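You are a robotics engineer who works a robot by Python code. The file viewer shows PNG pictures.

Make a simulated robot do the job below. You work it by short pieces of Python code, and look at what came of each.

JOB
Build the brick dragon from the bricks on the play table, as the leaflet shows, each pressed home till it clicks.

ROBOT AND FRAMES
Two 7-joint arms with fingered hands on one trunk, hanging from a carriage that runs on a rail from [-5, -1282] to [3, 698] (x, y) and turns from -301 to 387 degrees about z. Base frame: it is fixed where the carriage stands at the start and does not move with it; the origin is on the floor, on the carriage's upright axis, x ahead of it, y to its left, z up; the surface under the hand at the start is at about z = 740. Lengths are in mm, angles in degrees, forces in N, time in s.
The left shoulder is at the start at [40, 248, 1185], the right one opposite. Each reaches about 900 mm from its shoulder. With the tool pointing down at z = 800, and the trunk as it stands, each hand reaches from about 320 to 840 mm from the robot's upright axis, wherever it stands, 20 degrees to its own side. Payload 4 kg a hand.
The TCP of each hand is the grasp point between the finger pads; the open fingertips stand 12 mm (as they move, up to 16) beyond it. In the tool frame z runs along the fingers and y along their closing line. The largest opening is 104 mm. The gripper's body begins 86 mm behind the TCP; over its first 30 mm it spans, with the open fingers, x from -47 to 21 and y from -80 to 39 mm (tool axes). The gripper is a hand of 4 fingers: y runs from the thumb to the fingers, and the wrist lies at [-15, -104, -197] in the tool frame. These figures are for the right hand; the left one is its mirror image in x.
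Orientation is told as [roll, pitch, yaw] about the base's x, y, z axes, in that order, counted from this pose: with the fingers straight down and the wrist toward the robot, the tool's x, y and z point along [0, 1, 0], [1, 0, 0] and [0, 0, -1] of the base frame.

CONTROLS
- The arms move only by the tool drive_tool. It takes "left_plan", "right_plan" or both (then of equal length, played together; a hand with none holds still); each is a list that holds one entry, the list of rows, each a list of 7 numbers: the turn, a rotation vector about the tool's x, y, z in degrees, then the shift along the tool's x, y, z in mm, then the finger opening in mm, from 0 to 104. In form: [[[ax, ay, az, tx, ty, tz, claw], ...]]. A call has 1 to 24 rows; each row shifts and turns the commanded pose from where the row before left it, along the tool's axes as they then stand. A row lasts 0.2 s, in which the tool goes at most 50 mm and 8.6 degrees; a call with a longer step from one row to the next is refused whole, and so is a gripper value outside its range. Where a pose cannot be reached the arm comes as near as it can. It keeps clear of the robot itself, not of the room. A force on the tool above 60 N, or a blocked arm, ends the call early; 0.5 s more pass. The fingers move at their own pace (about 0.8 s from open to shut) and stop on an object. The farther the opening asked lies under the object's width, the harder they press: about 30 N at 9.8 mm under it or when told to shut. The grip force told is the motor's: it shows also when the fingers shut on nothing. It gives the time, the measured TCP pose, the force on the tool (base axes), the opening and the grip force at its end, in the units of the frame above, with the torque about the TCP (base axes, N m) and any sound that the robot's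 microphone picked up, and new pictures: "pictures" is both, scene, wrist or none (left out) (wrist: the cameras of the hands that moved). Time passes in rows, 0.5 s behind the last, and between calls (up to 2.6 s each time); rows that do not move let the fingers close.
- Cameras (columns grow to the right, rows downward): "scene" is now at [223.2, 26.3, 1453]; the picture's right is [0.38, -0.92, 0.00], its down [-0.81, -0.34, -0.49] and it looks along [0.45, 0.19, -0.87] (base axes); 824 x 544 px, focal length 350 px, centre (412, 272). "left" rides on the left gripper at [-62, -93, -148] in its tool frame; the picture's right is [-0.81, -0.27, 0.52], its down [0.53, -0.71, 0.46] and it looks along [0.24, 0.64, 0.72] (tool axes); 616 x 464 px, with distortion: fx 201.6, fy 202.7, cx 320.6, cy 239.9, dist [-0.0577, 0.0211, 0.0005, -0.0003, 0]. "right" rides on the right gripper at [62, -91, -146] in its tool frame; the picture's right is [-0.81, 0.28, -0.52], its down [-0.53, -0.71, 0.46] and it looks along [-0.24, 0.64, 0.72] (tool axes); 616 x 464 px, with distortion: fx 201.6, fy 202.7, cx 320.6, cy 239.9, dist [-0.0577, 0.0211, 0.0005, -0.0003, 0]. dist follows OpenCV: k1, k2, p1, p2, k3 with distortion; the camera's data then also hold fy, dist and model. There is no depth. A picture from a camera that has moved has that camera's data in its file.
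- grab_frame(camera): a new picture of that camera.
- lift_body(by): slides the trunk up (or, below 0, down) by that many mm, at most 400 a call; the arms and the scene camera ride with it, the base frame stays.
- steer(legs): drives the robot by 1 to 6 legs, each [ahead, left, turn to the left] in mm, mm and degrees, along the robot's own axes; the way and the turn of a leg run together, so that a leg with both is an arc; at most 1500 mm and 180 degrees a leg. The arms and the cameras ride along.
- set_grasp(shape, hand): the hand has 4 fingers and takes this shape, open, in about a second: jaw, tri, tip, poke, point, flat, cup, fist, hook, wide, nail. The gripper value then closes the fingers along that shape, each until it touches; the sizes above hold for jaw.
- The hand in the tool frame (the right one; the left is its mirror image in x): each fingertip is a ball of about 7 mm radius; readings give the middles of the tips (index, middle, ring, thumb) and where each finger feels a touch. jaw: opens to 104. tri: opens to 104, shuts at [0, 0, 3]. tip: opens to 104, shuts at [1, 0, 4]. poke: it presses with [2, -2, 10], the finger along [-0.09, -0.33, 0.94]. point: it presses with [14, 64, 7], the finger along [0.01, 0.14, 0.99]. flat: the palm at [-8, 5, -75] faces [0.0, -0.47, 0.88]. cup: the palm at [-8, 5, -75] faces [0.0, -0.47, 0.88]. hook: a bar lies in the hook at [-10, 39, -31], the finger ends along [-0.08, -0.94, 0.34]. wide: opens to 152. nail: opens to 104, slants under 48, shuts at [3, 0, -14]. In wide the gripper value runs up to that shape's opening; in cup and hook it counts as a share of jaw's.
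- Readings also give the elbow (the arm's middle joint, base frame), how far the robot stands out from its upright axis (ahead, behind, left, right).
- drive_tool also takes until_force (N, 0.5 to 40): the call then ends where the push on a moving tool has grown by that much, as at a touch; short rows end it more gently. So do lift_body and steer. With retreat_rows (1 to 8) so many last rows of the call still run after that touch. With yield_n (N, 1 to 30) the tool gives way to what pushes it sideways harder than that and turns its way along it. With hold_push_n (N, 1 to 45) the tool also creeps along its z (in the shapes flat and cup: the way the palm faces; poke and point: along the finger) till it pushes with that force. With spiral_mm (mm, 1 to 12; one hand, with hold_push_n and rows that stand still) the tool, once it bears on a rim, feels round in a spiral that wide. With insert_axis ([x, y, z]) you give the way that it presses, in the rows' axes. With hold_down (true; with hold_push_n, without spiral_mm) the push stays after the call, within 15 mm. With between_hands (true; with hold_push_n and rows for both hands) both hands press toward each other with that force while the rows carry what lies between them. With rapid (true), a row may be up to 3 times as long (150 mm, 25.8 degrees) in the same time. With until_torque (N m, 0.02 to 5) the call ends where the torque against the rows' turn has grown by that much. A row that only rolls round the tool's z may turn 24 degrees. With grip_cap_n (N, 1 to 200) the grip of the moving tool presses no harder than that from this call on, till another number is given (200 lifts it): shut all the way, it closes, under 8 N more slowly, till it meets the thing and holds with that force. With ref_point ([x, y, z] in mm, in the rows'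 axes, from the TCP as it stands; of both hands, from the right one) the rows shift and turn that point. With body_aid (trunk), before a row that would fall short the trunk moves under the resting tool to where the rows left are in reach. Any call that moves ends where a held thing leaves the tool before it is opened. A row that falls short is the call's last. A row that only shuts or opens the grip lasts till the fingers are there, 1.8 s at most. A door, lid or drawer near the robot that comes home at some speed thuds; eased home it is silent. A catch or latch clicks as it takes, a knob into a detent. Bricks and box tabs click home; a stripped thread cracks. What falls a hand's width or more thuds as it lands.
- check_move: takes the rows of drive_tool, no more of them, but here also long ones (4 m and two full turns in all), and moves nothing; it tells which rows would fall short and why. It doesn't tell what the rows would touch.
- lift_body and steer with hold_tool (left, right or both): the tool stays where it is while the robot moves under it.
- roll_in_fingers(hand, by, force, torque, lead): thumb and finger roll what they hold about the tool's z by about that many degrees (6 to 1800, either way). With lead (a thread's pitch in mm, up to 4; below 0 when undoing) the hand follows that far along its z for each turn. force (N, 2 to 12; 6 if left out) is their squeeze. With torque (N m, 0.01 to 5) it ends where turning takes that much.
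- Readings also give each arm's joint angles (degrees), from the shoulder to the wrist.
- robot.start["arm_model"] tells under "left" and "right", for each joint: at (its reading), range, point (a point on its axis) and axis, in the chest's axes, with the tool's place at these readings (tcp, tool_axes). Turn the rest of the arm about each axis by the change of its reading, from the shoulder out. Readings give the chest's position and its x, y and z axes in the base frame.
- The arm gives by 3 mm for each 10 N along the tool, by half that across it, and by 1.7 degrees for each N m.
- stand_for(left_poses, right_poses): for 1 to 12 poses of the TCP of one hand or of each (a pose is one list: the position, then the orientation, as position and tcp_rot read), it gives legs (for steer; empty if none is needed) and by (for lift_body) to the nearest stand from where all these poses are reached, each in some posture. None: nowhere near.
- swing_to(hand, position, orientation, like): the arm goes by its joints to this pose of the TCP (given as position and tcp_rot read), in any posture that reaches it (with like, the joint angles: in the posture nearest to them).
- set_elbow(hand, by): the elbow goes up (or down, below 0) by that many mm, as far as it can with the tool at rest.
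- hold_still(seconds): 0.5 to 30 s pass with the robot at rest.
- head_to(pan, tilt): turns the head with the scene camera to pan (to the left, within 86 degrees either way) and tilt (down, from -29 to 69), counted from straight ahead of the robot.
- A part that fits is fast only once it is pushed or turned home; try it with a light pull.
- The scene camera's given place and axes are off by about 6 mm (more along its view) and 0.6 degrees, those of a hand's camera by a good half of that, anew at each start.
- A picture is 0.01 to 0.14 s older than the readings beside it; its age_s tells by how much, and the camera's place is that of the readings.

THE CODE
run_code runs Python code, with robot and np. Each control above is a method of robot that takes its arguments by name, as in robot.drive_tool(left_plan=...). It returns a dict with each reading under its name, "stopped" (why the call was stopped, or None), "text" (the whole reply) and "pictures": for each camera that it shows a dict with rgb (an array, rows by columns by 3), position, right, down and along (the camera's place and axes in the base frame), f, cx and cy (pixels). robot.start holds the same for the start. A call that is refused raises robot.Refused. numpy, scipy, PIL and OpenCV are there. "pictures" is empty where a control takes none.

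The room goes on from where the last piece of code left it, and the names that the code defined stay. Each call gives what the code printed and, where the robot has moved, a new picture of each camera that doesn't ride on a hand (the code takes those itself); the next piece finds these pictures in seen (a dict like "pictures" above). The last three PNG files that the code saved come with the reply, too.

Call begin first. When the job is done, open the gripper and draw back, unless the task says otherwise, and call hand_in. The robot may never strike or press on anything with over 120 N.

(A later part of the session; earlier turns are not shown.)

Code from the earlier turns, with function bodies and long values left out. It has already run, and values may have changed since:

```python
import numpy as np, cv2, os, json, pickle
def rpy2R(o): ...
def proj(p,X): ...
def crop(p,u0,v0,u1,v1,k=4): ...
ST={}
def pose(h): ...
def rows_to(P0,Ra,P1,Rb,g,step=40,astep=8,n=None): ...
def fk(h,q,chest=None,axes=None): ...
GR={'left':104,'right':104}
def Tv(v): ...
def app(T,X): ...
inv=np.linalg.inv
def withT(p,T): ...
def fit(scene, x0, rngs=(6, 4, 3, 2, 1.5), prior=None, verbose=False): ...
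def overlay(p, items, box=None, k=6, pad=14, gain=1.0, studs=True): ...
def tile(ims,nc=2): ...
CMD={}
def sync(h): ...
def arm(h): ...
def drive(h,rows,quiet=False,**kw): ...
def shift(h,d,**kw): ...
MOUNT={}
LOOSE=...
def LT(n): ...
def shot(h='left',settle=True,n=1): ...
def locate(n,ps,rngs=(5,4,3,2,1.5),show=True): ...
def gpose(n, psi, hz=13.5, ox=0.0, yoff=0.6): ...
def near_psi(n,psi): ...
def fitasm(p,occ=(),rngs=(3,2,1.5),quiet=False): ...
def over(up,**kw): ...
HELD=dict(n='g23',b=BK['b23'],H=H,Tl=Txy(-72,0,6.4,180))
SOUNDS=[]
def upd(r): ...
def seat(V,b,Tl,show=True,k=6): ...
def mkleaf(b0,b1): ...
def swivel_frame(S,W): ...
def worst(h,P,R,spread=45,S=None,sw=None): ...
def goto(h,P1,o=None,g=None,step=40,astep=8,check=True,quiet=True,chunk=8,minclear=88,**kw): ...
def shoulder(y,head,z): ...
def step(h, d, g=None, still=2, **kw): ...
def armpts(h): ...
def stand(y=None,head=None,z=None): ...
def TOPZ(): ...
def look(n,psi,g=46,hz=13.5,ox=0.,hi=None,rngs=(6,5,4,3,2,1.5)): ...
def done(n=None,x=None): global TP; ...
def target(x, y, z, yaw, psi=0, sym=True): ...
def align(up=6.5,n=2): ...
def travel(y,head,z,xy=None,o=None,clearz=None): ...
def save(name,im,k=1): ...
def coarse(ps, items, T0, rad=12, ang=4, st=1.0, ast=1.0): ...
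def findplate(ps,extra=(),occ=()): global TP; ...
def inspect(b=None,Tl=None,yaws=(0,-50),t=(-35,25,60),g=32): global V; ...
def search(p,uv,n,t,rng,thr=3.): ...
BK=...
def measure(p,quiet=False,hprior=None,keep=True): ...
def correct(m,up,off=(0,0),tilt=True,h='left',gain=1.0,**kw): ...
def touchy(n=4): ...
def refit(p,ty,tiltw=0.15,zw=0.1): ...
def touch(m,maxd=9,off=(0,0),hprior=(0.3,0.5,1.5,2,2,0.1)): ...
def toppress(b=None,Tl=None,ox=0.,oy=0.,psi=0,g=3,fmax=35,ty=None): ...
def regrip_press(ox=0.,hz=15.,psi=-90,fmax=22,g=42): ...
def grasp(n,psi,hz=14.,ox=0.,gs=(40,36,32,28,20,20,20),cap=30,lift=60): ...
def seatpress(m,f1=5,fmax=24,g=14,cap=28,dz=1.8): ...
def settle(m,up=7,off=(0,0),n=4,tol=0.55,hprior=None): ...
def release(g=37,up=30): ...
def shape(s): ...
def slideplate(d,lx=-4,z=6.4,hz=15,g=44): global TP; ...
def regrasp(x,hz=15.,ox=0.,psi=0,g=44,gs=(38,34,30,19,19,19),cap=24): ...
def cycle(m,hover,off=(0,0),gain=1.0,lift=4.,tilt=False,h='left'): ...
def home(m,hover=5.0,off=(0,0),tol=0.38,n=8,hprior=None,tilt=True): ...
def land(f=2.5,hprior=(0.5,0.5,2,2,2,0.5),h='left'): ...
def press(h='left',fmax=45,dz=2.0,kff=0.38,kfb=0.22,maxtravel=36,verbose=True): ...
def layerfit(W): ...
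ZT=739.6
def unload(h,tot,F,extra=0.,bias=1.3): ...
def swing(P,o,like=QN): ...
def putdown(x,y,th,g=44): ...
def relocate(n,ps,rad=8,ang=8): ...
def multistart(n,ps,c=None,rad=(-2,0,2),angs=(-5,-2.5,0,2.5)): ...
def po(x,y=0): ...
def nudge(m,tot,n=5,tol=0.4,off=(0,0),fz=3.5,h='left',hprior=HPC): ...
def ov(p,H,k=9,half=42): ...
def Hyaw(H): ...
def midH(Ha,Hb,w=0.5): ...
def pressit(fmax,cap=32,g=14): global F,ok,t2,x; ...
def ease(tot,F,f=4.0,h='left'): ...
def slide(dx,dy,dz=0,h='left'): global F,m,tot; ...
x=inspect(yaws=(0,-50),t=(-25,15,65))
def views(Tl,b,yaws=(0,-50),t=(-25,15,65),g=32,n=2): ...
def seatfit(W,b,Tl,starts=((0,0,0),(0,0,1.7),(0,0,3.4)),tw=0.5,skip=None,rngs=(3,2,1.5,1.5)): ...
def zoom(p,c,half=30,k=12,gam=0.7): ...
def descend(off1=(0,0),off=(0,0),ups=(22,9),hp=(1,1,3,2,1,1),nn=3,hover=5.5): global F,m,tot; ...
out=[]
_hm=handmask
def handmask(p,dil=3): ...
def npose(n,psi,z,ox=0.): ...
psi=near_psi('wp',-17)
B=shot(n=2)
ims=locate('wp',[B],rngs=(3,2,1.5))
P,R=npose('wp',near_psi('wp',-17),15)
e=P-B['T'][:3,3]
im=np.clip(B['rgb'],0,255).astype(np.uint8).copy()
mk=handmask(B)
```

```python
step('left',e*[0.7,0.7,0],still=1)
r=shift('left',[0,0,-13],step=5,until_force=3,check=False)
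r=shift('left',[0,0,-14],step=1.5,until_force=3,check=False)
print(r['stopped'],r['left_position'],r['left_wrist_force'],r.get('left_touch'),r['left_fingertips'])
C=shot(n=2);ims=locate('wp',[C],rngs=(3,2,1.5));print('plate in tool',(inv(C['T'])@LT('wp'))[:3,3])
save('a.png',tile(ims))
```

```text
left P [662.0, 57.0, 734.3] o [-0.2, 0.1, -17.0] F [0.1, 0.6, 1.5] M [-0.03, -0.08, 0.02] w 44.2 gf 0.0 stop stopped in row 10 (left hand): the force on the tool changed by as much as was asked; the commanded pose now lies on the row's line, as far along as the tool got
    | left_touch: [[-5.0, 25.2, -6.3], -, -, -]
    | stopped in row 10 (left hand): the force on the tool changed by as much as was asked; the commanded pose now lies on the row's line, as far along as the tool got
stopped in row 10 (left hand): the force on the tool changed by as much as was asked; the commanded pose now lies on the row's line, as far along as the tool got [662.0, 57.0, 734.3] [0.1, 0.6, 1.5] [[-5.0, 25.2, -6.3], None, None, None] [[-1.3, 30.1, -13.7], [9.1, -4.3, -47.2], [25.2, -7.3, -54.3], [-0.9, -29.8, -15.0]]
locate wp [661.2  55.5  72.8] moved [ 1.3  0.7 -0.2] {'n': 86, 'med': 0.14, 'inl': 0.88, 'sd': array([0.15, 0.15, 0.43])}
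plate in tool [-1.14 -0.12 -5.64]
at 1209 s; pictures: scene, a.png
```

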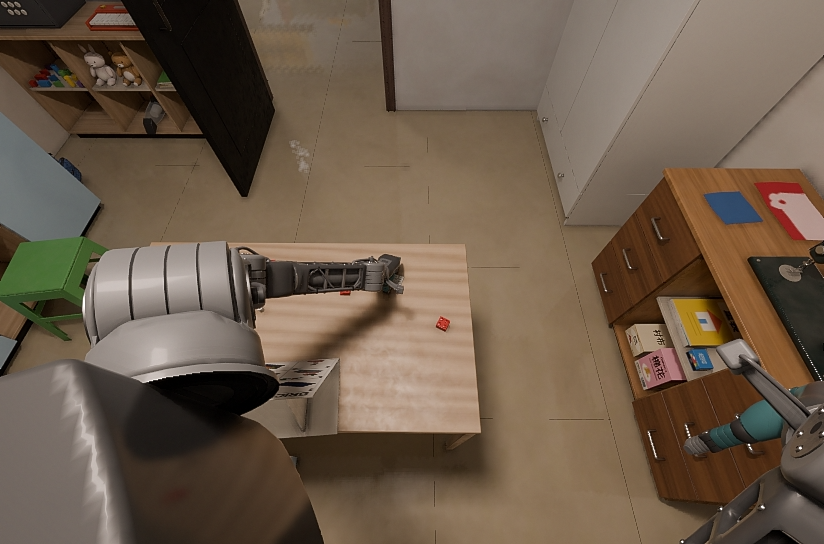

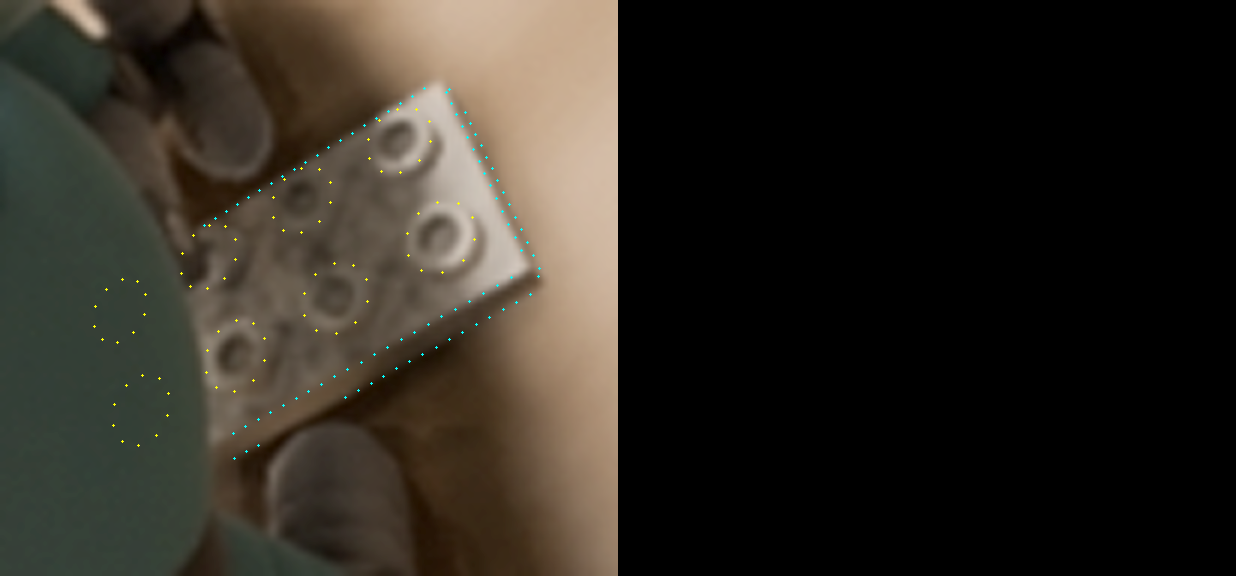

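```python
r=drive('left',[[0,0,0,0,0,0,0]]*6,grip_cap_n=5,hold_push_n=3)
print(r['left_fingertips'],r.get('left_touch'))
sync('left')
D=shot(n=2);ims=locate('wp',[D],rngs=(4,3,2,1.5));H0=inv(D['T'])@LT('wp');print('plate in tool',H0[:3,3],GR)
r=shift('left',[0,0,24],step=8,check=False)
print(r['left_gripper_width'],r['left_gripper_force'],r['left_fingertips'],r.get('left_touch'))
E=shot(n=2)
ims.append(overlay(E,[(BK['p24'],E['T']@H0,[])],gain=1.4))
save('a.png',tile(ims))
```

```text
left P [660.8, 57.3, 734.2] o [-0.4, 0.1, -17.0] F [-1.2, 1.0, 4.1] M [-0.01, -0.02, -0.02] w 26.1 gf 5.1 stop None
    | left_mean force: [-1.22, 0.69, 3.75]
    | left_touch: [[-1.4, 15.8, -9.6], -, -, [-0.2, -17.4, -8.9]]
    | right_mean force: [-0.05, -0.13, 0.17]
[[-3.0, 20.1, -12.8], [8.5, -3.1, -57.2], [24.8, -5.0, -64.6], [-1.9, -22.1, -15.1]] [[-1.4, 15.8, -9.6], None, None, [-0.2, -17.4, -8.9]]
locate wp [661.8  55.   72.8] moved [ 0.6 -0.5  0.1] {'n': 60, 'med': 0.07, 'inl': 0.8, 'sd': array([0.25, 0.17, 0.65])}
plate in tool [-1.91  1.75 -5.67] {'left': 0, 'right': 104}
25.5 4.6 [[-2.2, 19.8, -13.4], [8.5, -3.1, -57.2], [24.8, -5.0, -64.6], [-1.9, -22.1, -15.1]] [[0.2, 14.9, -8.5], None, None, [0.2, -15.3, -9.5]]
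at 1214 s; pictures: scene, a.png
```

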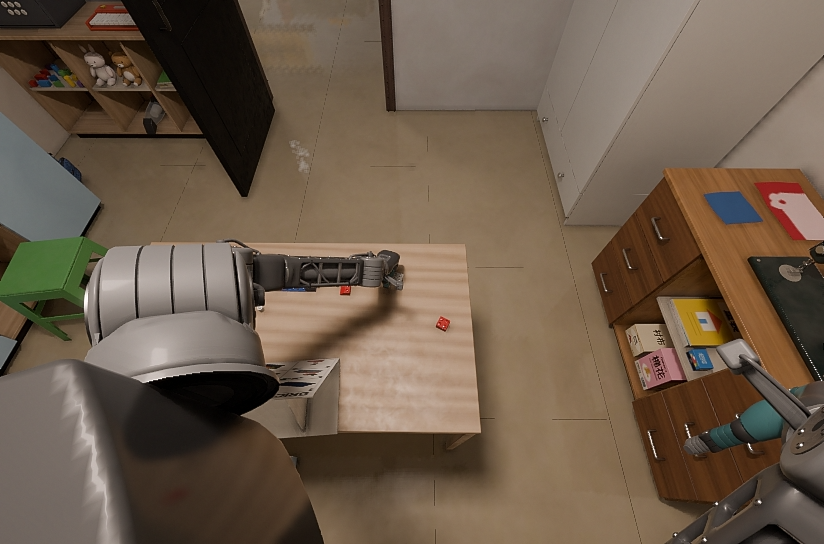

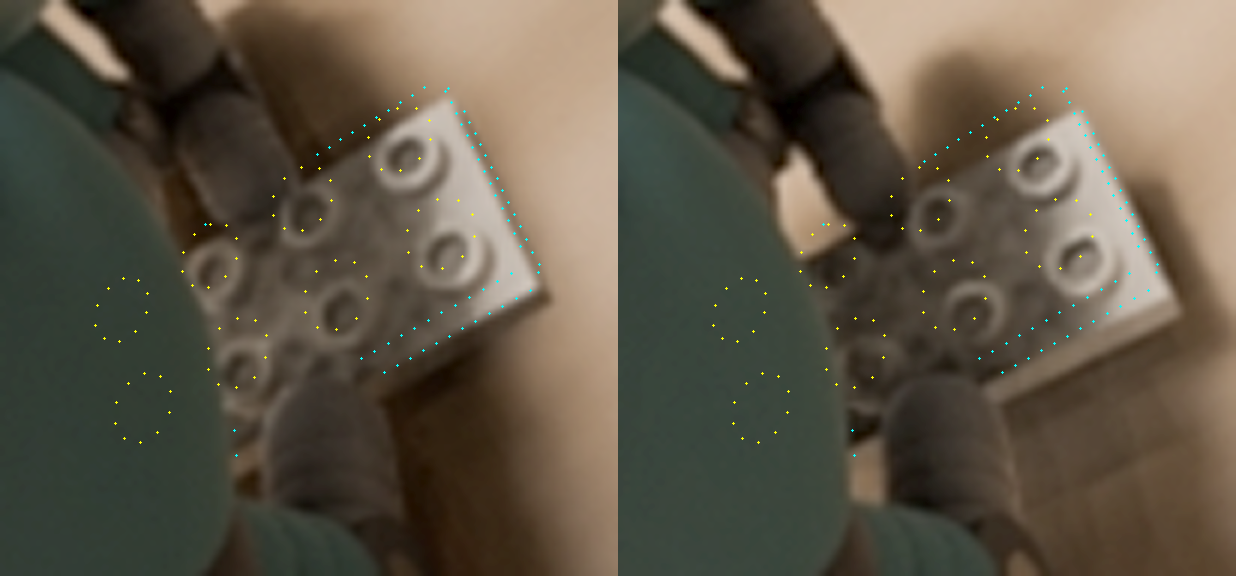

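```python
HELD.clear();HELD.update(n='wp',b=BK['p24'],H=H0,was=LOOSE.pop('wp'))
ty=touchy(3);print(ty,ST['left_touch'])
def handfit(ps,b,H0,starts,w=(0.05,0.05,0.3,0.3,0.05,0.05),ty=None,zc=3.2,rngs=(3,2,1.5,1.5),tyw=3):
    res=[]
    for s in starts:
        def pr(x):
            H=H0@Tv(x);return np.r_[x*w,(tyw*(app(H,np.array([0,0,zc]))[1]-ty) if ty is not None else 0)]
        x,info=fit(lambda x:[(p,b,p['T']@H0@Tv(x),[]) for p in ps],np.array(s,float),rngs=rngs,prior=pr)
        res.append((info['med']-info['inl'],x,info))
    res.sort(key=lambda r:r[0])
    for r in res[:4]: print(r[1],r[2]['med'],r[2]['inl'],r[2]['n'],r[2]['sd'])
    return H0@Tv(res[0][1])
E=shot(n=3)
H=handfit([E],HELD['b'],H0,[(dx,2,0,0,t,a) for dx in (-1,1) for t in (-4,0,4) for a in (-4,-2,0)],ty=ty)
print(np.round(H,3))
save('a.png',overlay(E,[(HELD['b'],E['T']@H,[])],gain=1.6,k=9))
```

```text
-0.2833333333333332 [[-0.5, 15.3, -9.6], None, None, [-0.1, -15.5, -9.8]]
[ 0.7   2.04 -2.86 -0.56 -6.45  0.12] 0.09 0.99 68 [0.17 0.24 0.53 0.87 1.35 0.63]
[ 0.67  2.04 -2.86 -0.55 -6.32  0.06] 0.08 0.97 68 [0.17 0.24 0.53 0.88 1.35 0.63]
[ 0.62  2.04 -2.89 -0.5  -6.12 -0.01] 0.08 0.97 69 [0.17 0.24 0.5  0.86 1.29 0.63]
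[ 0.65  2.03 -2.86 -0.54 -6.31  0.05] 0.08 0.97 68 [0.17 0.24 0.53 0.88 1.35 0.63]
[[ 0.99  0.   -0.12 -1.19]
 [-0.   -1.   -0.01 -0.28]
 [-0.12  0.01 -0.99 -2.81]
 [ 0.    0.    0.    1.  ]]
at 1216 s; pictures: scene, a.png
```

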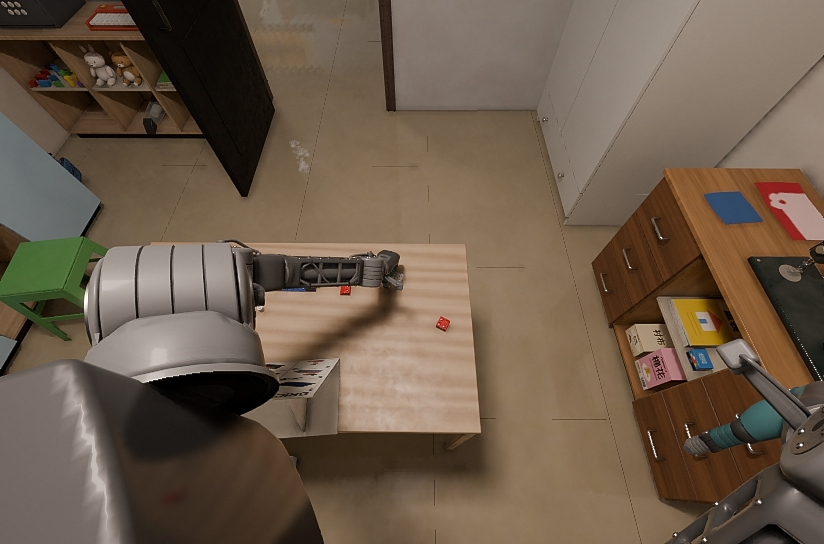

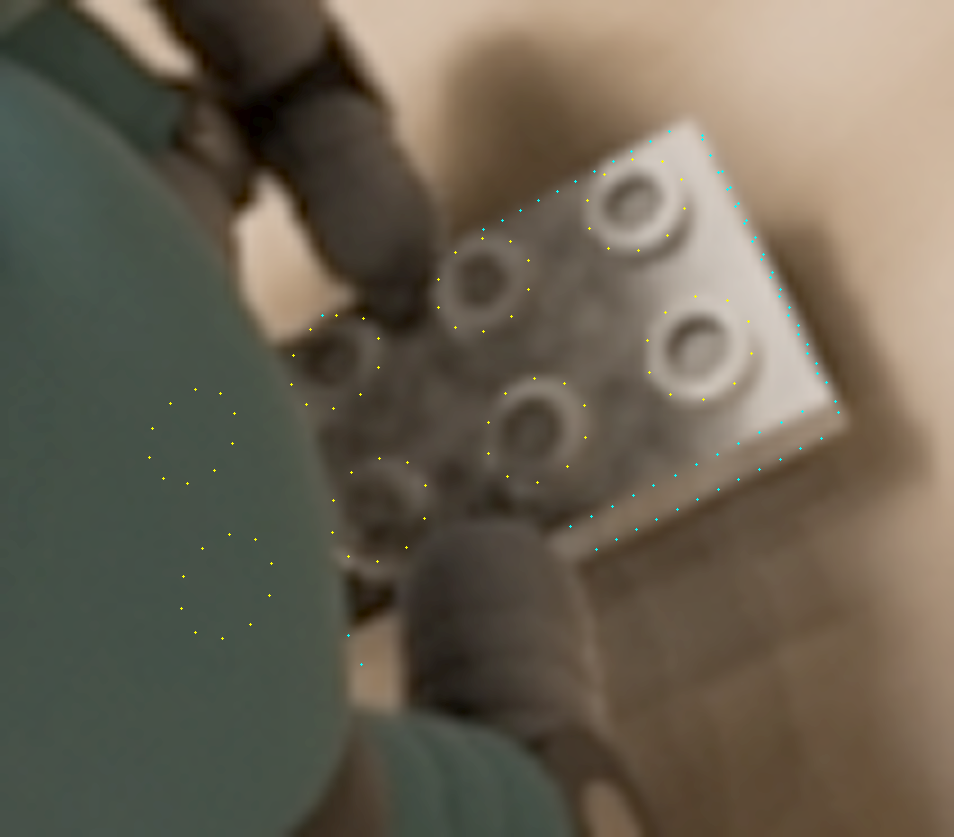

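```python
Hd=handfit([D],HELD['b'],H0,[(dx,dy,0,0,0,a) for dx in (-1,1) for dy in (2,3) for a in (-2,0,2)],w=(0.05,0.05,5,5,5,0.05))
print(np.round(Hd,3))
upd(robot.hold_still(seconds=4))
E2=shot(n=3);H2=handfit([E2],HELD['b'],H,[(0,0,0,0,0,0)],w=(0.05,0.05,0.05,0.3,0.05,0.05),ty=ty)
print(ST['left_touch'],ST['left_gripper_width'],ST['left_gripper_force'])
save('a.png',tile([overlay(D,[(HELD['b'],D['T']@Hd,[])],gain=1.6,k=7),overlay(E2,[(HELD['b'],E2['T']@H2,[])],gain=1.6,k=7)]))
```

```text
[-0.    3.31 -0.02  0.02 -0.01 -0.04] 0.12 0.84 63 [0.15 0.27 0.14 0.14 0.14 0.61]
[-0.    3.32 -0.02  0.02 -0.01 -0.03] 0.13 0.84 63 [0.15 0.27 0.14 0.14 0.14 0.61]
[-0.    3.31 -0.02  0.02 -0.01 -0.04] 0.13 0.84 63 [0.15 0.27 0.14 0.14 0.14 0.61]
[-0.    3.3  -0.02  0.02 -0.01 -0.05] 0.12 0.83 64 [0.15 0.26 0.14 0.14 0.14 0.61]
[[ 1.    0.   -0.01 -1.91]
 [ 0.   -1.   -0.   -1.56]
 [-0.01  0.   -1.   -5.64]
 [ 0.    0.    0.    1.  ]]
[ 0.18 -0.12 -1.81 -2.78 -0.15 -1.41] 0.11 0.98 63 [0.18 0.25 0.63 1.28 1.56 0.68]
[[0.7, 13.8, -8.1], None, None, [1.8, -16.0, -7.1]] 25.7 4.8
at 1220 s; pictures: scene, a.png
```

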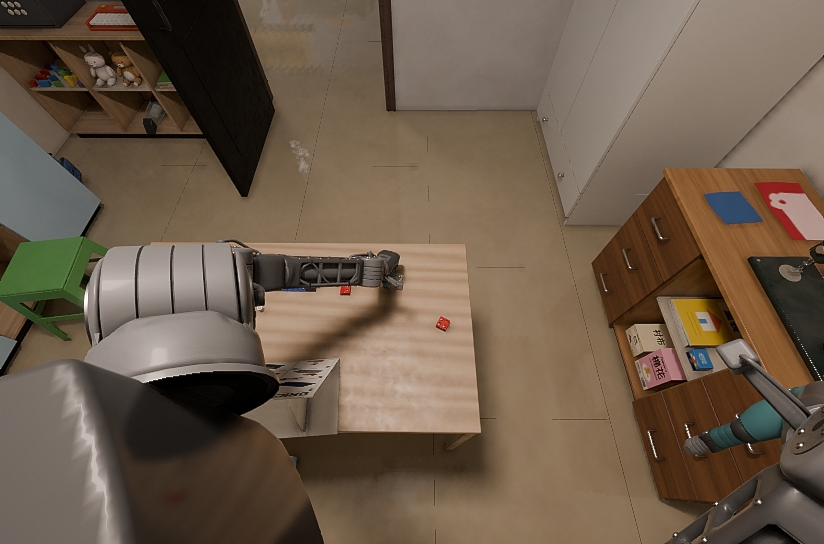

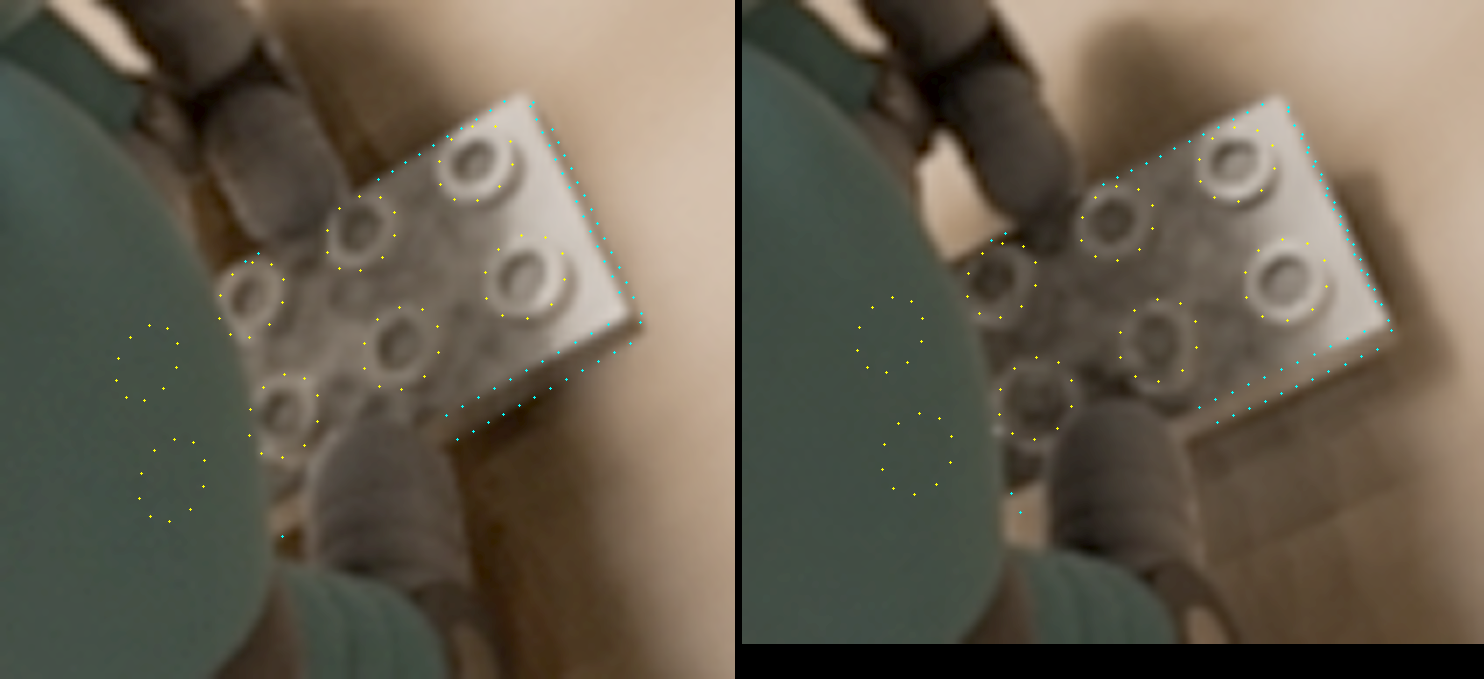

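```python
r=shift('left',[0,0,-13],step=7,check=False)
r=shift('left',[0,0,-7],step=2,until_force=2,check=False)
print(r['left_position'],r['left_gripper_width'],r.get('left_touch'),SOUNDS[-1])
drive('left',[[0,0,0,0,0,0,44]]*3,quiet=True)
sync('left');shift('left',[0,0,25],step=8,check=False)
LOOSE['wp']=HELD['was'];HELD.clear()
B=shot(n=2);ims=relocate('wp',[B]);print(LOOSE['wp'])
ims=locate('wp',[B],rngs=(2,1.5));save('a.png',tile(ims))
```

```text
[660.5, 55.6, 734.7] 25.7 [[1.2, 13.5, -8.7], None, None, [0.6, -16.8, -7.9]] (1174.9, 'heard: click')
locate wp [656.9  54.6  71.9] moved [-0.3 -0.8 -0.4] {'n': 81, 'med': 0.13, 'inl': 0.83, 'sd': array([0.16, 0.17, 0.47])}
['p24', np.float64(656.854314591446), np.float64(54.62409930339179), np.float64(71.90160619818295)]
locate wp [656.9  54.6  71.9] moved [-0. -0.  0.] {'n': 81, 'med': 0.14, 'inl': 0.83, 'sd': array([0.16, 0.17, 0.47])}
at 1226 s; pictures: scene, a.png
```

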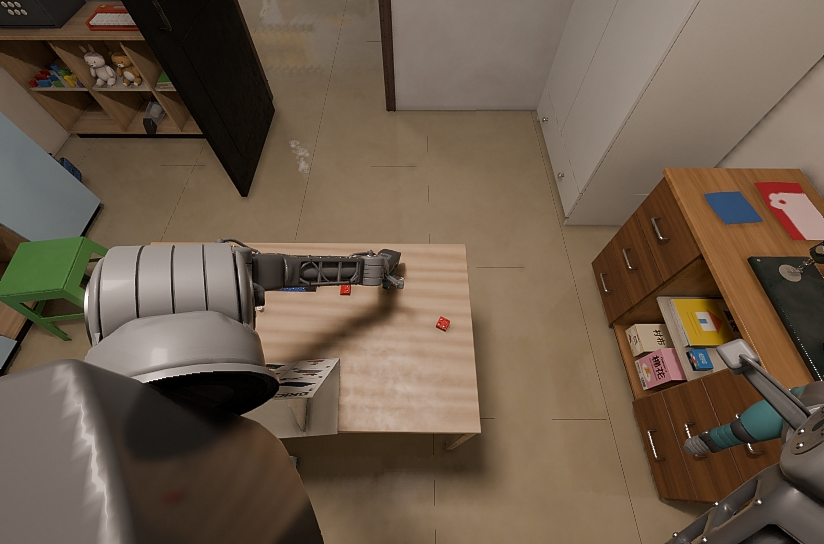

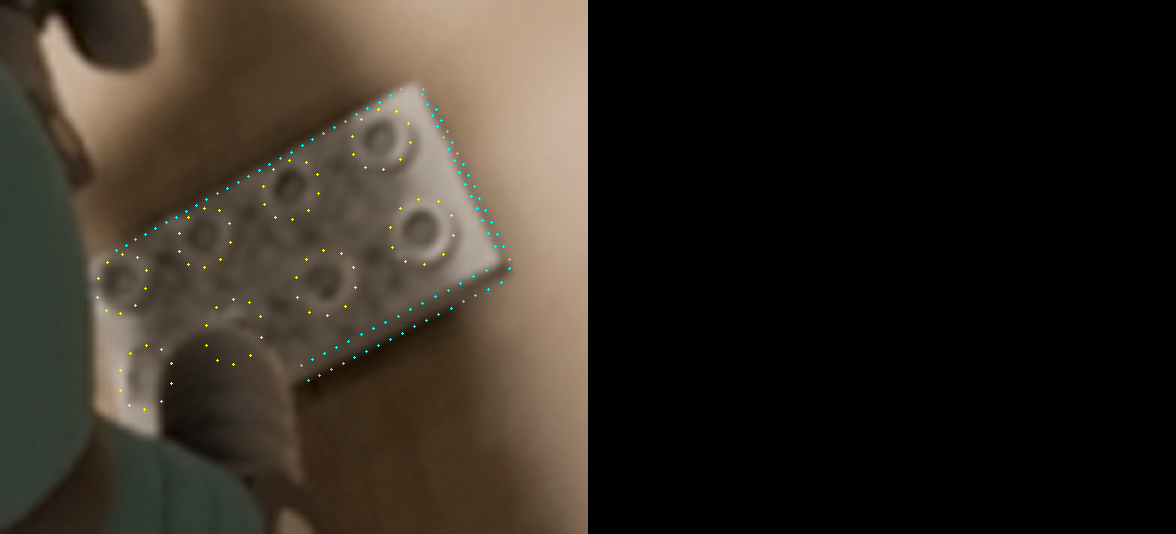

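```python
shift('left',[0,0,25],step=12,check=False)
shape('tri')
for g in (44,40,36,32,28):
    T_=[]
    drive('left',[[0,0,0,0,0,0,g]]*3,quiet=True)
    r=upd(robot.hold_still(seconds=0.5));print(g,r['left_gripper_width'],r['left_fingertips'])
drive('left',[[0,0,0,0,0,0,40]]*2,quiet=True)
psi=near_psi('wp',-17)
def tpose(n,psi,z,ox=0.,tilt=0.,ty=0.8):
    from scipy.spatial.transform import Rotation as Ro
    R=rpy2R([0,0,psi])@Ro.from_rotvec([np.radians(tilt),0,0]).as_matrix();c=app(LT(n),np.array([ox,0,z]));P=c-R[:,1]*ty;return P,R
P,R=tpose('wp',psi,26,ox=-4,tilt=-1.5);print(R@np.array([0,-20,0]))
goto('left',P,R,step=10)
B=shot(n=2);ims=locate('wp',[B],rngs=(3,2,1.5));save('a.png',tile(ims))
print(tpose('wp',near_psi('wp',-17),26,ox=-4,tilt=-1.5)[0]-B['T'][:3,3])
```

```text
44 44.6 [[-9.3, 28.9, 4.1], [7.8, 28.8, 4.2], [25.3, -7.2, -54.3], [0.0, -29.4, 2.9]]
40 40.5 [[-9.3, 26.7, 3.5], [7.6, 27.6, 4.0], [24.9, -7.5, -55.2], [-0.3, -28.1, 2.8]]
36 36.4 [[-8.5, 24.8, 3.8], [9.1, 24.8, 4.5], [25.1, -6.9, -54.6], [-0.7, -26.7, 3.2]]
32 33.3 [[-9.2, 22.4, 4.7], [8.5, 23.3, 3.8], [25.1, -6.9, -54.6], [0.3, -23.7, 2.5]]
28 28.2 [[-8.7, 21.3, 3.3], [8.9, 21.2, 4.4], [25.1, -6.9, -54.6], [0.6, -22.8, 2.8]]
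[-19.01   6.21  -0.52]
locate wp [657.5  55.6  71.2] moved [ 0.6  1.  -0.7] {'n': 66, 'med': 0.23, 'inl': 0.77, 'sd': array([0.21, 0.24, 0.69])}
[1.05 1.4  0.95]
at 1239 s; pictures: scene, a.png
```

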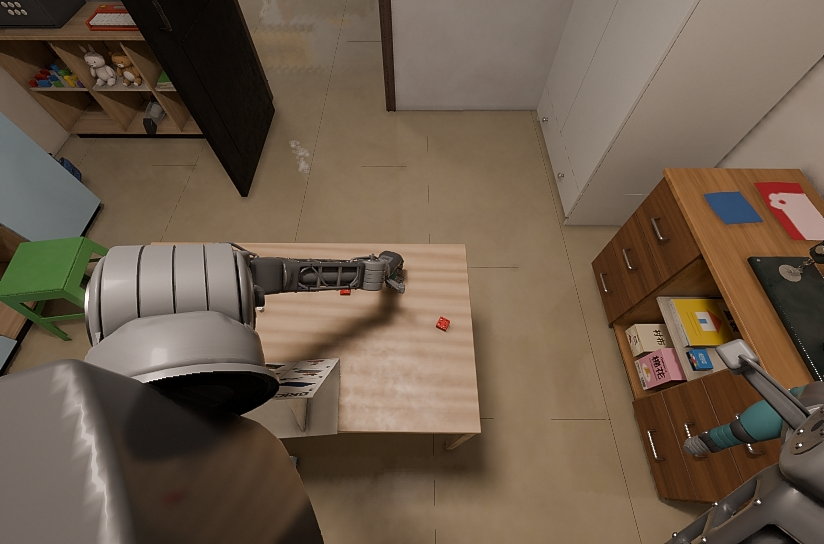

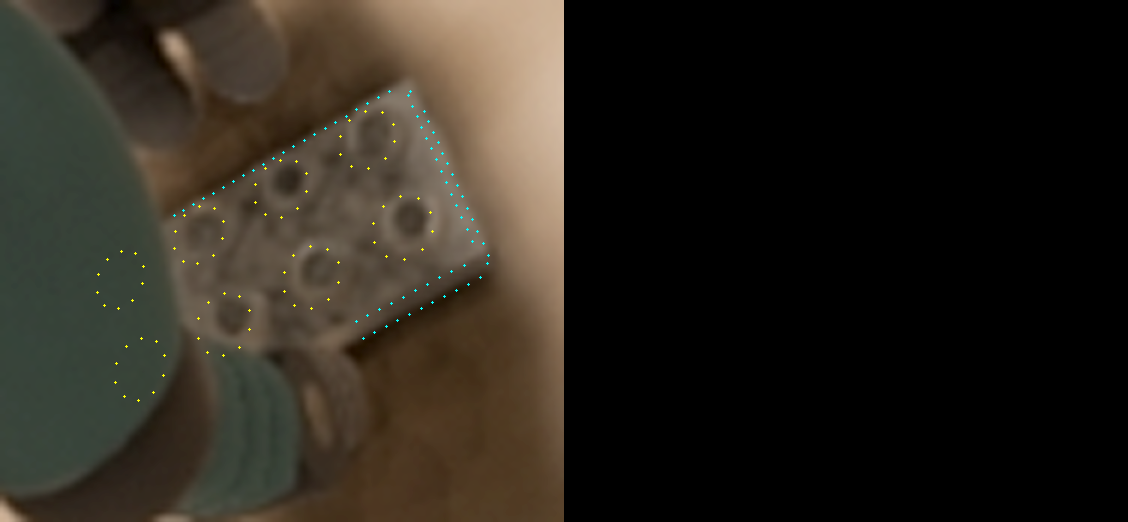

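```python
e=tpose('wp',near_psi('wp',-17),26,ox=-4,tilt=-1.5)[0]-B['T'][:3,3]
step('left',e*[0.7,0.7,0],still=1)
r=shift('left',[0,0,-8],step=4,until_force=3,check=False)
r=shift('left',[0,0,-10],step=1.5,until_force=3,check=False)
S_=fk('left',ST['left_joint angles'])[2][1];u=(S_-CMD['left'][0])*[1,1,0];u/=np.linalg.norm(u)
for i in range(4):
    F,r=step('left',np.array([0,0,-1.2])+0.45*u);print(F.round(1),r['left_position'],r.get('left_touch'))
    if F[2]>7.5: break
C=shot(n=2);ims=locate('wp',[C],rngs=(3,2,1.5));print('plate in tool',(inv(C['T'])@LT('wp'))[:3,3],C['tips'])
save('a.png',tile(ims))
```

```text
left P [655.8, 51.7, 751.8] o [0.3, -1.3, -17.8] F [-0.1, 0.9, 1.3] M [0.04, 0.01, 0.04] w 40.2 gf 0.0 stop stopped in row 6 (left hand): the force on the tool changed by as much as was asked; the commanded pose now lies on the row's line, as far along as the tool got
    | left_touch: [-, -, -, [-3.1, -32.3, 12.7]]
    | stopped in row 6 (left hand): the force on the tool changed by as much as was asked; the commanded pose now lies on the row's line, as far along as the tool got
[0.2 0.2 5. ] [654.0, 51.5, 752.9] [None, None, None, [-4.1, -31.2, 12.1]]
[1.1 0.6 6.2] [655.8, 51.9, 752.2] [None, None, None, [-3.2, -31.1, 12.0]]
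[0.4 0.2 9.1] [656.6, 52.0, 752.5] [None, None, None, [-4.1, -30.8, 11.9]]
locate wp [658.1  54.1  71.1] moved [ 0.6 -1.6 -0.1] {'n': 50, 'med': 0.13, 'inl': 0.94, 'sd': array([0.32, 0.23, 0.91])}
plate in tool [ 2.81  0.92 12.85] [[ -9.5  26.4   3.9]
 [  9.2  26.6   3.7]
 [ 25.1  -6.9 -54.6]
 [  0.1 -28.2   3.4]]
at 1245 s; pictures: scene, a.png
```

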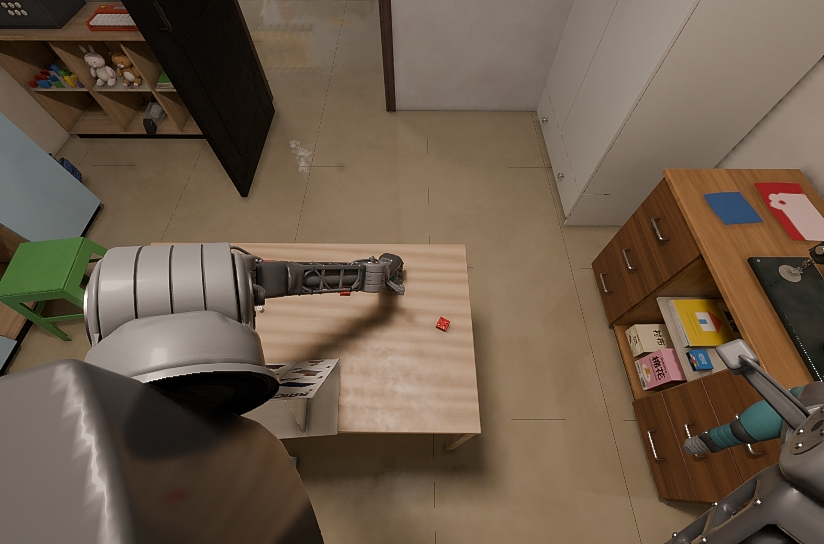

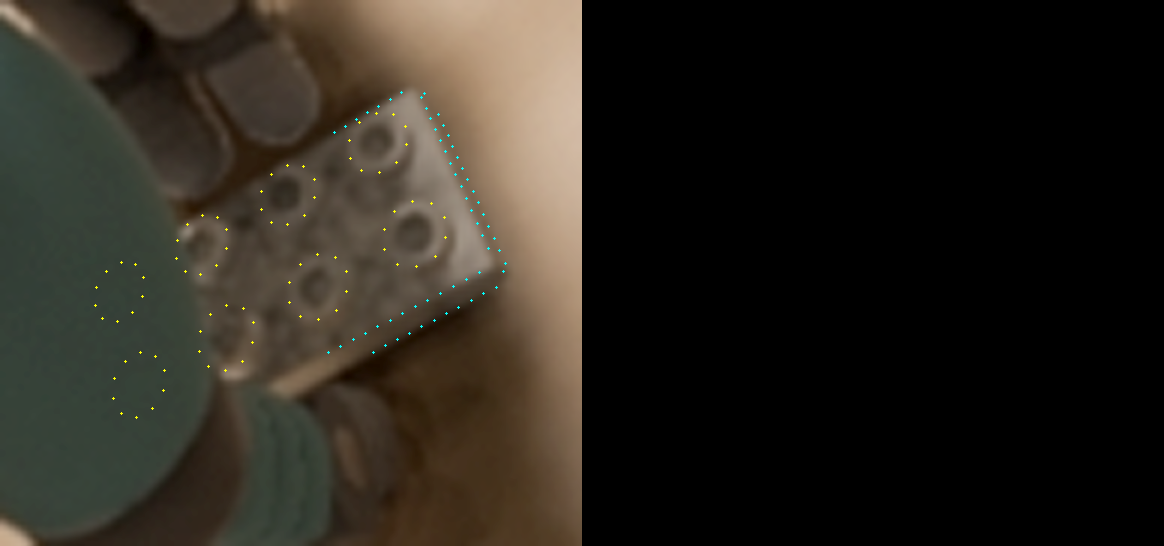

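```python
step('left',np.array([0,0,4.])-1.3*u); sync('left'); shift('left',[0,0,3],step=3,check=False)
P,R=tpose('wp',near_psi('wp',-17),17,ox=-2,tilt=0.3);goto('left',P,R,step=5)
B=shot();locate('wp',[B],rngs=(3,2,1.5));e=tpose('wp',near_psi('wp',-17),17,ox=-2,tilt=0.3)[0]-B['T'][:3,3];print(e)
step('left',e*[0.7,0.7,0],still=1)
r=shift('left',[0,0,-9],step=1.5,until_force=3,check=False,quiet=True)
F,r=step('left',np.array([0,0,-0.8])+0.3*u);print(F,r.get('left_touch'))
r=drive('left',[[0,0,0,0,0,0,g] for g in (36,32,28,20,15,15,15)],grip_cap_n=6,hold_push_n=3)
sync('left')
D=shot(n=2);relocate('wp',[D],rad=4,ang=4);H0=inv(D['T'])@LT('wp');print('plate in tool',H0[:3,3])
r=shift('left',[0,0,7],step=3.5,check=False)
ims=[];H=H0
for i in range(3):
    E=shot(n=2);t_=[t for t in ST['left_touch'] if t] if ST.get('left_touch') else None;print(ST['time'] if 'time' in ST else '',ST['left_gripper_width'],ST['left_gripper_force'],t_)
    H=handfit([E],BK['p24'],H,[(0,0,0,0,0,0)],w=(0.05,0.05,0.05,0.3,0.1,0.05),ty=H0[1,3]);print(H[:3,3])
    ims.append(overlay(E,[(BK['p24'],E['T']@H,[])],gain=1.6,k=6))
    if i<2: upd(robot.hold_still(seconds=4))
save('a.png',tile(ims,3))
```

```text
locate wp [656.8  55.1  72. ] moved [-1.4  1.1  0.9] {'n': 64, 'med': 0.13, 'inl': 0.91, 'sd': array([0.27, 0.19, 0.72])}
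[-0.38 -0.13 -0.66]
left P [656.9, 51.4, 752.2] o [-0.2, 0.1, -19.2] F [0.1, 0.6, 0.5] M [0.0, -0.02, -0.02] w 40.8 gf 0.0 stop stopped in row 6 (left hand): the force on the tool changed by as much as was asked; the commanded pose now lies on the row's line, as far along as the tool got
    | left_touch: [[-12.4, 27.4, 12.2], -, -, -]
    | stopped in row 6 (left hand): the force on the tool changed by as much as was asked; the commanded pose now lies on the row's line, as far along as the tool got
[-0.01 -0.22  2.28] [[-11.8, 28.0, 11.9], None, None, [-4.3, -32.2, 11.3]]
left P [657.1, 51.8, 751.9] o [-0.1, 0.1, -19.2] F [0.4, 0.4, 3.2] M [0.0, -0.03, -0.01] w 30.8 gf 5.1 stop None
    | left_mean force: [0.18, 0.25, 2.87]
    | left_touch: [[-9.4, 17.6, 6.8], [8.9, 17.1, 5.8], -, [0.2, -14.6, 5.6]]
    | right_mean force: [-0.1, 0.19, -0.09]
locate wp [657.7  54.3  70. ] moved [ 0.4 -0.9 -1. ] {'n': 51, 'med': 0.12, 'inl': 0.86, 'sd': array([0.4 , 0.22, 0.97])}
plate in tool [ 2.38  0.29 12.17]
 21.5 4.8 [[-4.0, -11.3, 7.8]]
[-1.74 -0.02  1.44  0.26 -1.87  0.7 ] 0.41 0.69 55 [0.34 0.26 1.51 1.63 2.79 1.17]
[ 0.64  0.28 10.73]
 15.3 0.9 [[-7.9, 9.8, 7.6], [8.3, 10.2, 8.8], [-1.4, -12.5, 9.3]]
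[-0.14 -0.   -2.66  0.12  0.09  0.91] 0.16 0.74 54 [0.32 0.26 1.49 1.58 2.6  1.15]
[ 0.59  0.28 13.39]
 15.3 1.4 [[-8.3, 10.6, 8.0], [7.4, 9.4, 8.0], [-1.1, -11.8, 8.5]]
[ 0.26 -0.01 -0.07 -0.17 -0.87  0.45] 0.14 0.8 50 [0.25 0.26 1.37 1.56 2.24 0.98]
[ 0.86  0.28 13.46]
at 1264 s; pictures: scene, a.png
```

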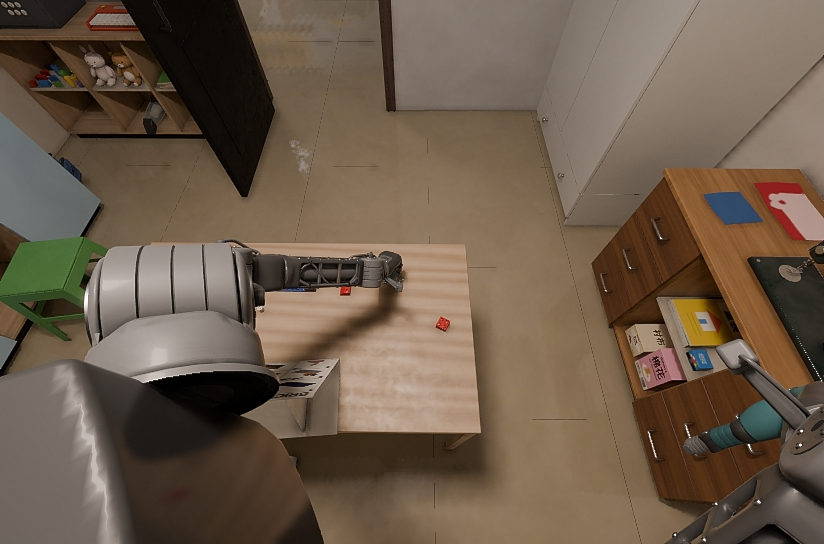

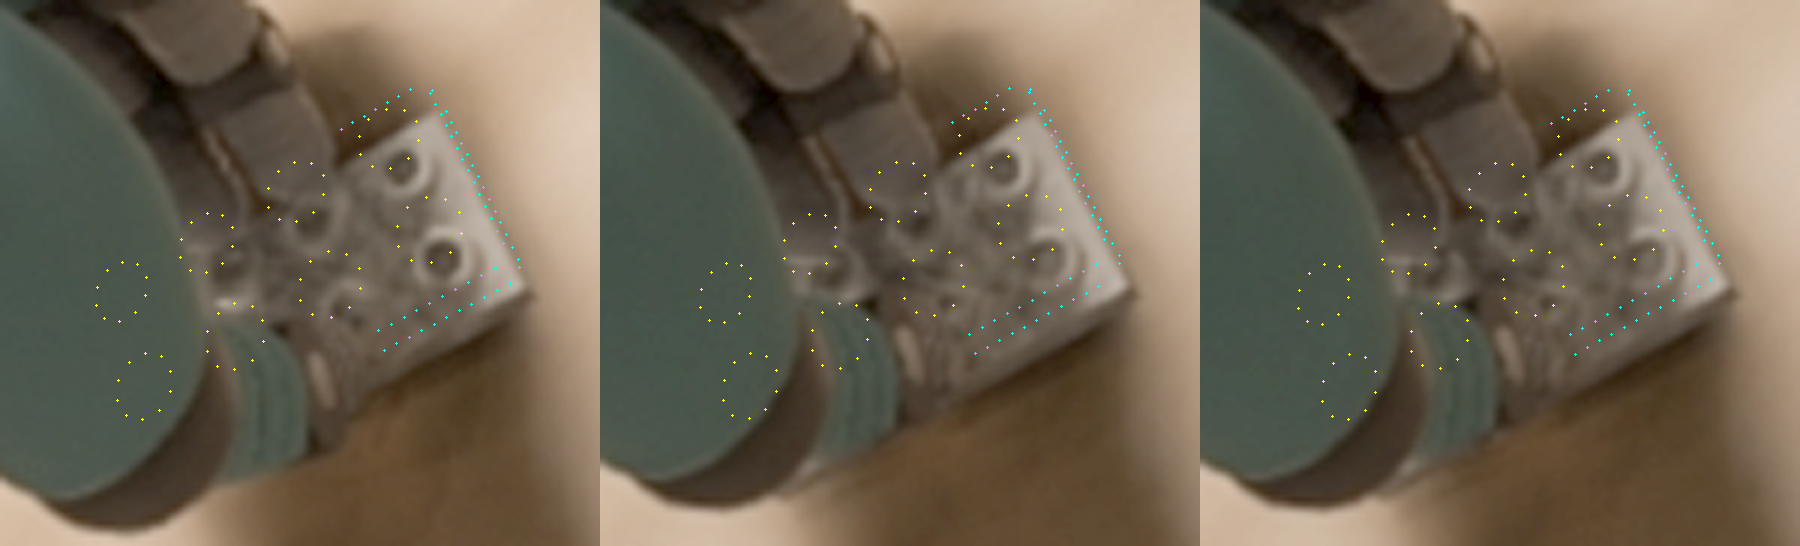

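```python
drive('left',[[0,0,0,0,0,0,44]]*3,quiet=True);sync('left');shift('left',[0,0,30],step=8,check=False)
travel(-10,-70,1440,xy=(620,80),o=[0,0,-24]); shape('tip')
LOOSE['r22b'][3]+=90
ims=look('r22b',-24,g=46,hz=15)
ims+=look('wp',-19,g=46,hz=8)
print(LOOSE['r22b'],LOOSE['wp']);save('a.png',tile(ims))
```

```text
!! off by [-2.4  0.6  4.5] [ 0.1 -0.3 -0.3]
stand [3.1, -8.4, -70.1] 1438.6 leaflet 295
  q [-48.0, 31.6, 4.3, 106.2, -16.2, -42.3, 81.5] elbow [ 347.  269. 1234.] leaflet 191 span 456
locate r22b [507.5 -95.7  62.2] moved [-2.1 -0.4 -3.5] {'n': 99, 'med': 0.36, 'inl': 0.65, 'sd': array([0.22, 0.17, 0.69])}
  q [-57.7, 43.0, 16.3, 84.8, -2.0, -17.9, 83.9] elbow [ 401.  285. 1290.] leaflet 280 span 541
locate wp [654.2  54.3  72.4] moved [-3.5  0.   2.4] {'n': 112, 'med': 0.08, 'inl': 0.93, 'sd': array([0.12, 0.15, 0.36])}
['b22', np.float64(507.4516282812683), np.float64(-95.67307375379134), np.float64(62.16902019036394)] ['p24', np.float64(654.1766919177926), np.float64(54.33553588834306), np.float64(72.41648356790031)]
at 1279 s; pictures: scene, a.png
```

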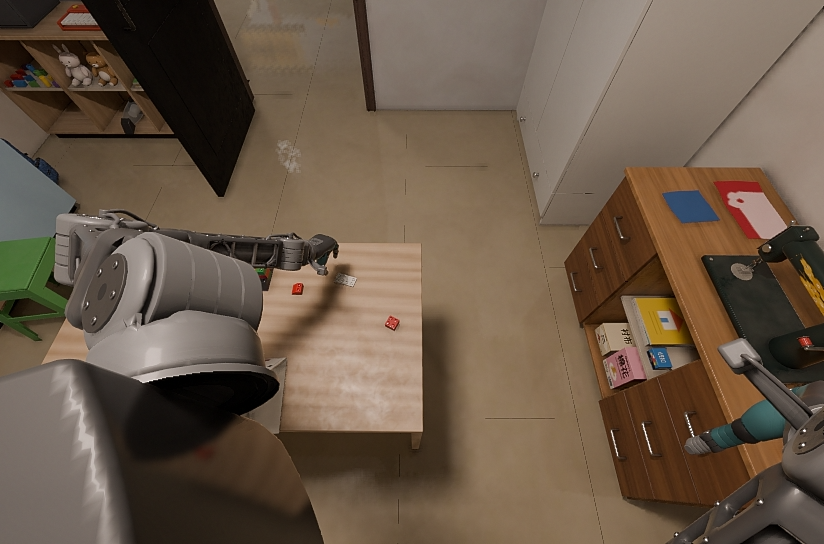

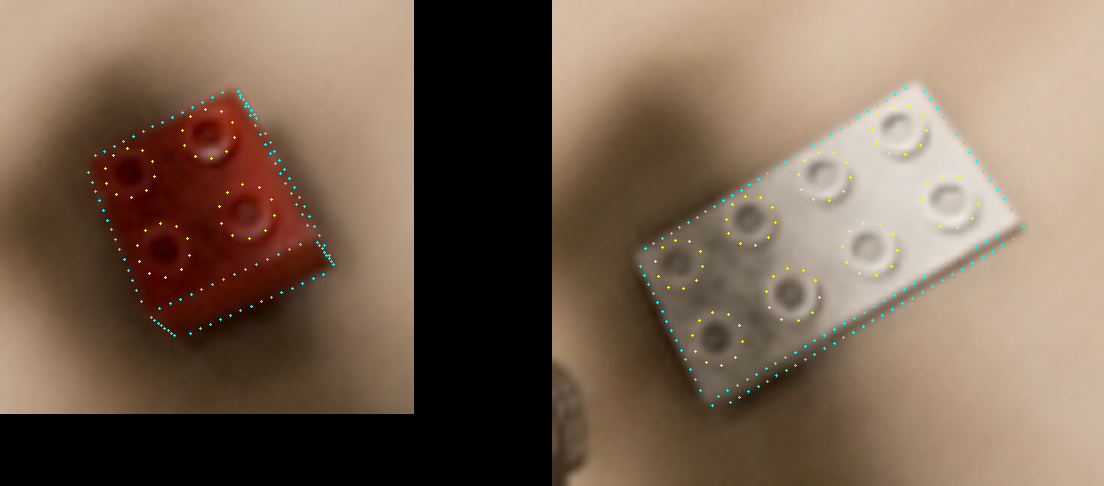

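```python
LOOSE['r22b'][1:]=[508.3,-95.5,64.0]
shape('nail');drive('left',[[0,0,0,0,0,0,42]]*3,quiet=True)
psi=near_psi('wp',-17);P,R=npose('wp',psi,15)
goto('left',P+[0,0,20],R);goto('left',P,R,step=8)
B=shot(n=2);ims=locate('wp',[B],rngs=(3,2,1.5))
def npose(n,psi,z,ox=0.):
    R=rpy2R([0,0,psi]);c=app(LT(n),np.array([ox,0,0.]));P=c-R@np.array([-0.5,-0.8,0]);P[2]=ZT+z;return P,R
P,R=npose('wp',near_psi('wp',-17),15);e=P-B['T'][:3,3];print(e)
step('left',e*[0.7,0.7,0],still=1)
r=shift('left',[0,0,-13],step=5,until_force=3,check=False)
r=shift('left',[0,0,-14],step=1.5,until_force=3,check=False,quiet=True)
C=shot(n=2);ims=locate('wp',[C],rngs=(3,2,1.5));print('plate in tool',(inv(C['T'])@LT('wp'))[:3,3])
def hoprows():
    P0,R0_=C['T'][:3,3].copy(),C['T'][:3,:3].copy()
    Hn=inv(C['T'])@LT('wp');Hn[1,3]=-0.8
    Tg=LT('r22b')@inv(Hn);P1,R1=Tg[:3,3].copy(),Tg[:3,:3];P1[2]=P0[2]
    d=P1-P0;L=np.linalg.norm(d);Pm=P0+d*(L-75)/L;Z=np.array([0,0,1.]);z0=[[0,0,0,0,0,0,0]]
    rows=rows_to(P0,R0_,P0+10*Z,R0_,0,n=2)+rows_to(P0+10*Z,R0_,Pm+10*Z,R1,0,n=4)+rows_to(Pm+10*Z,R1,Pm+39*Z,R1,0,n=3)
    rows+=rows_to(Pm+39*Z,R1,P1+39*Z,R1,0,n=3)+z0+rows_to(P1+39*Z,R1,P1+26*Z,R1,0,n=3)+z0*2
    return rows,P1+26*Z,R1
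rows,Pe,Re=hoprows();print(len(rows),Pe,np.round(rows,1)[[0,2,6,9,13]])
print(robot.check_move(left_plan=[rows])['text'][:400])
save('a.png',tile(ims))
```

```text
locate wp [653.9  55.3  72.9] moved [-0.3  0.9  0.5] {'n': 79, 'med': 0.16, 'inl': 0.85, 'sd': array([0.17, 0.17, 0.47])}
[ 0.68 -0.62 -0.59]
left P [654.3, 55.2, 733.1] o [0.1, 0.0, -17.4] F [-0.8, 0.1, 1.0] M [-0.02, -0.06, -0.01] w 42.8 gf 0.2 stop stopped in row 8 (left hand): the force on the tool changed by as much as was asked; the commanded pose now lies on the row's line, as far along as the tool got
    | left_touch: [[-4.5, 24.2, -6.1], -, -, -]
    | stopped in row 8 (left hand): the force on the tool changed by as much as was asked; the commanded pose now lies on the row's line, as far along as the tool got
locate wp [653.8  55.   72.3] moved [-0.1 -0.3 -0.5] {'n': 83, 'med': 0.19, 'inl': 0.86, 'sd': array([0.15, 0.16, 0.45])}
plate in tool [-0.57 -0.66 -6.24]
18 [509.27 -95.33 759.36] [[  0.    0.    0.    0.   -0.   -5.    0. ]
 [ -0.    0.    2.1 -30.  -15.   -0.    0. ]
 [  0.    0.    0.    0.   -0.   -9.7   0. ]
 [  0.    0.    0.  -23.8  -7.8  -0.    0. ]
 [  0.    0.    0.   -0.    0.    4.3   0. ]]
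every row is in reach
left fingertips at the last pose, as now bent (base frame): [[533.0, -108.0, 774.0], [509.0, -85.0, 807.0], [513.0, -69.0, 815.0], [482.0, -83.0, 775.0]]
at 1289 s; pictures: scene, a.png
```

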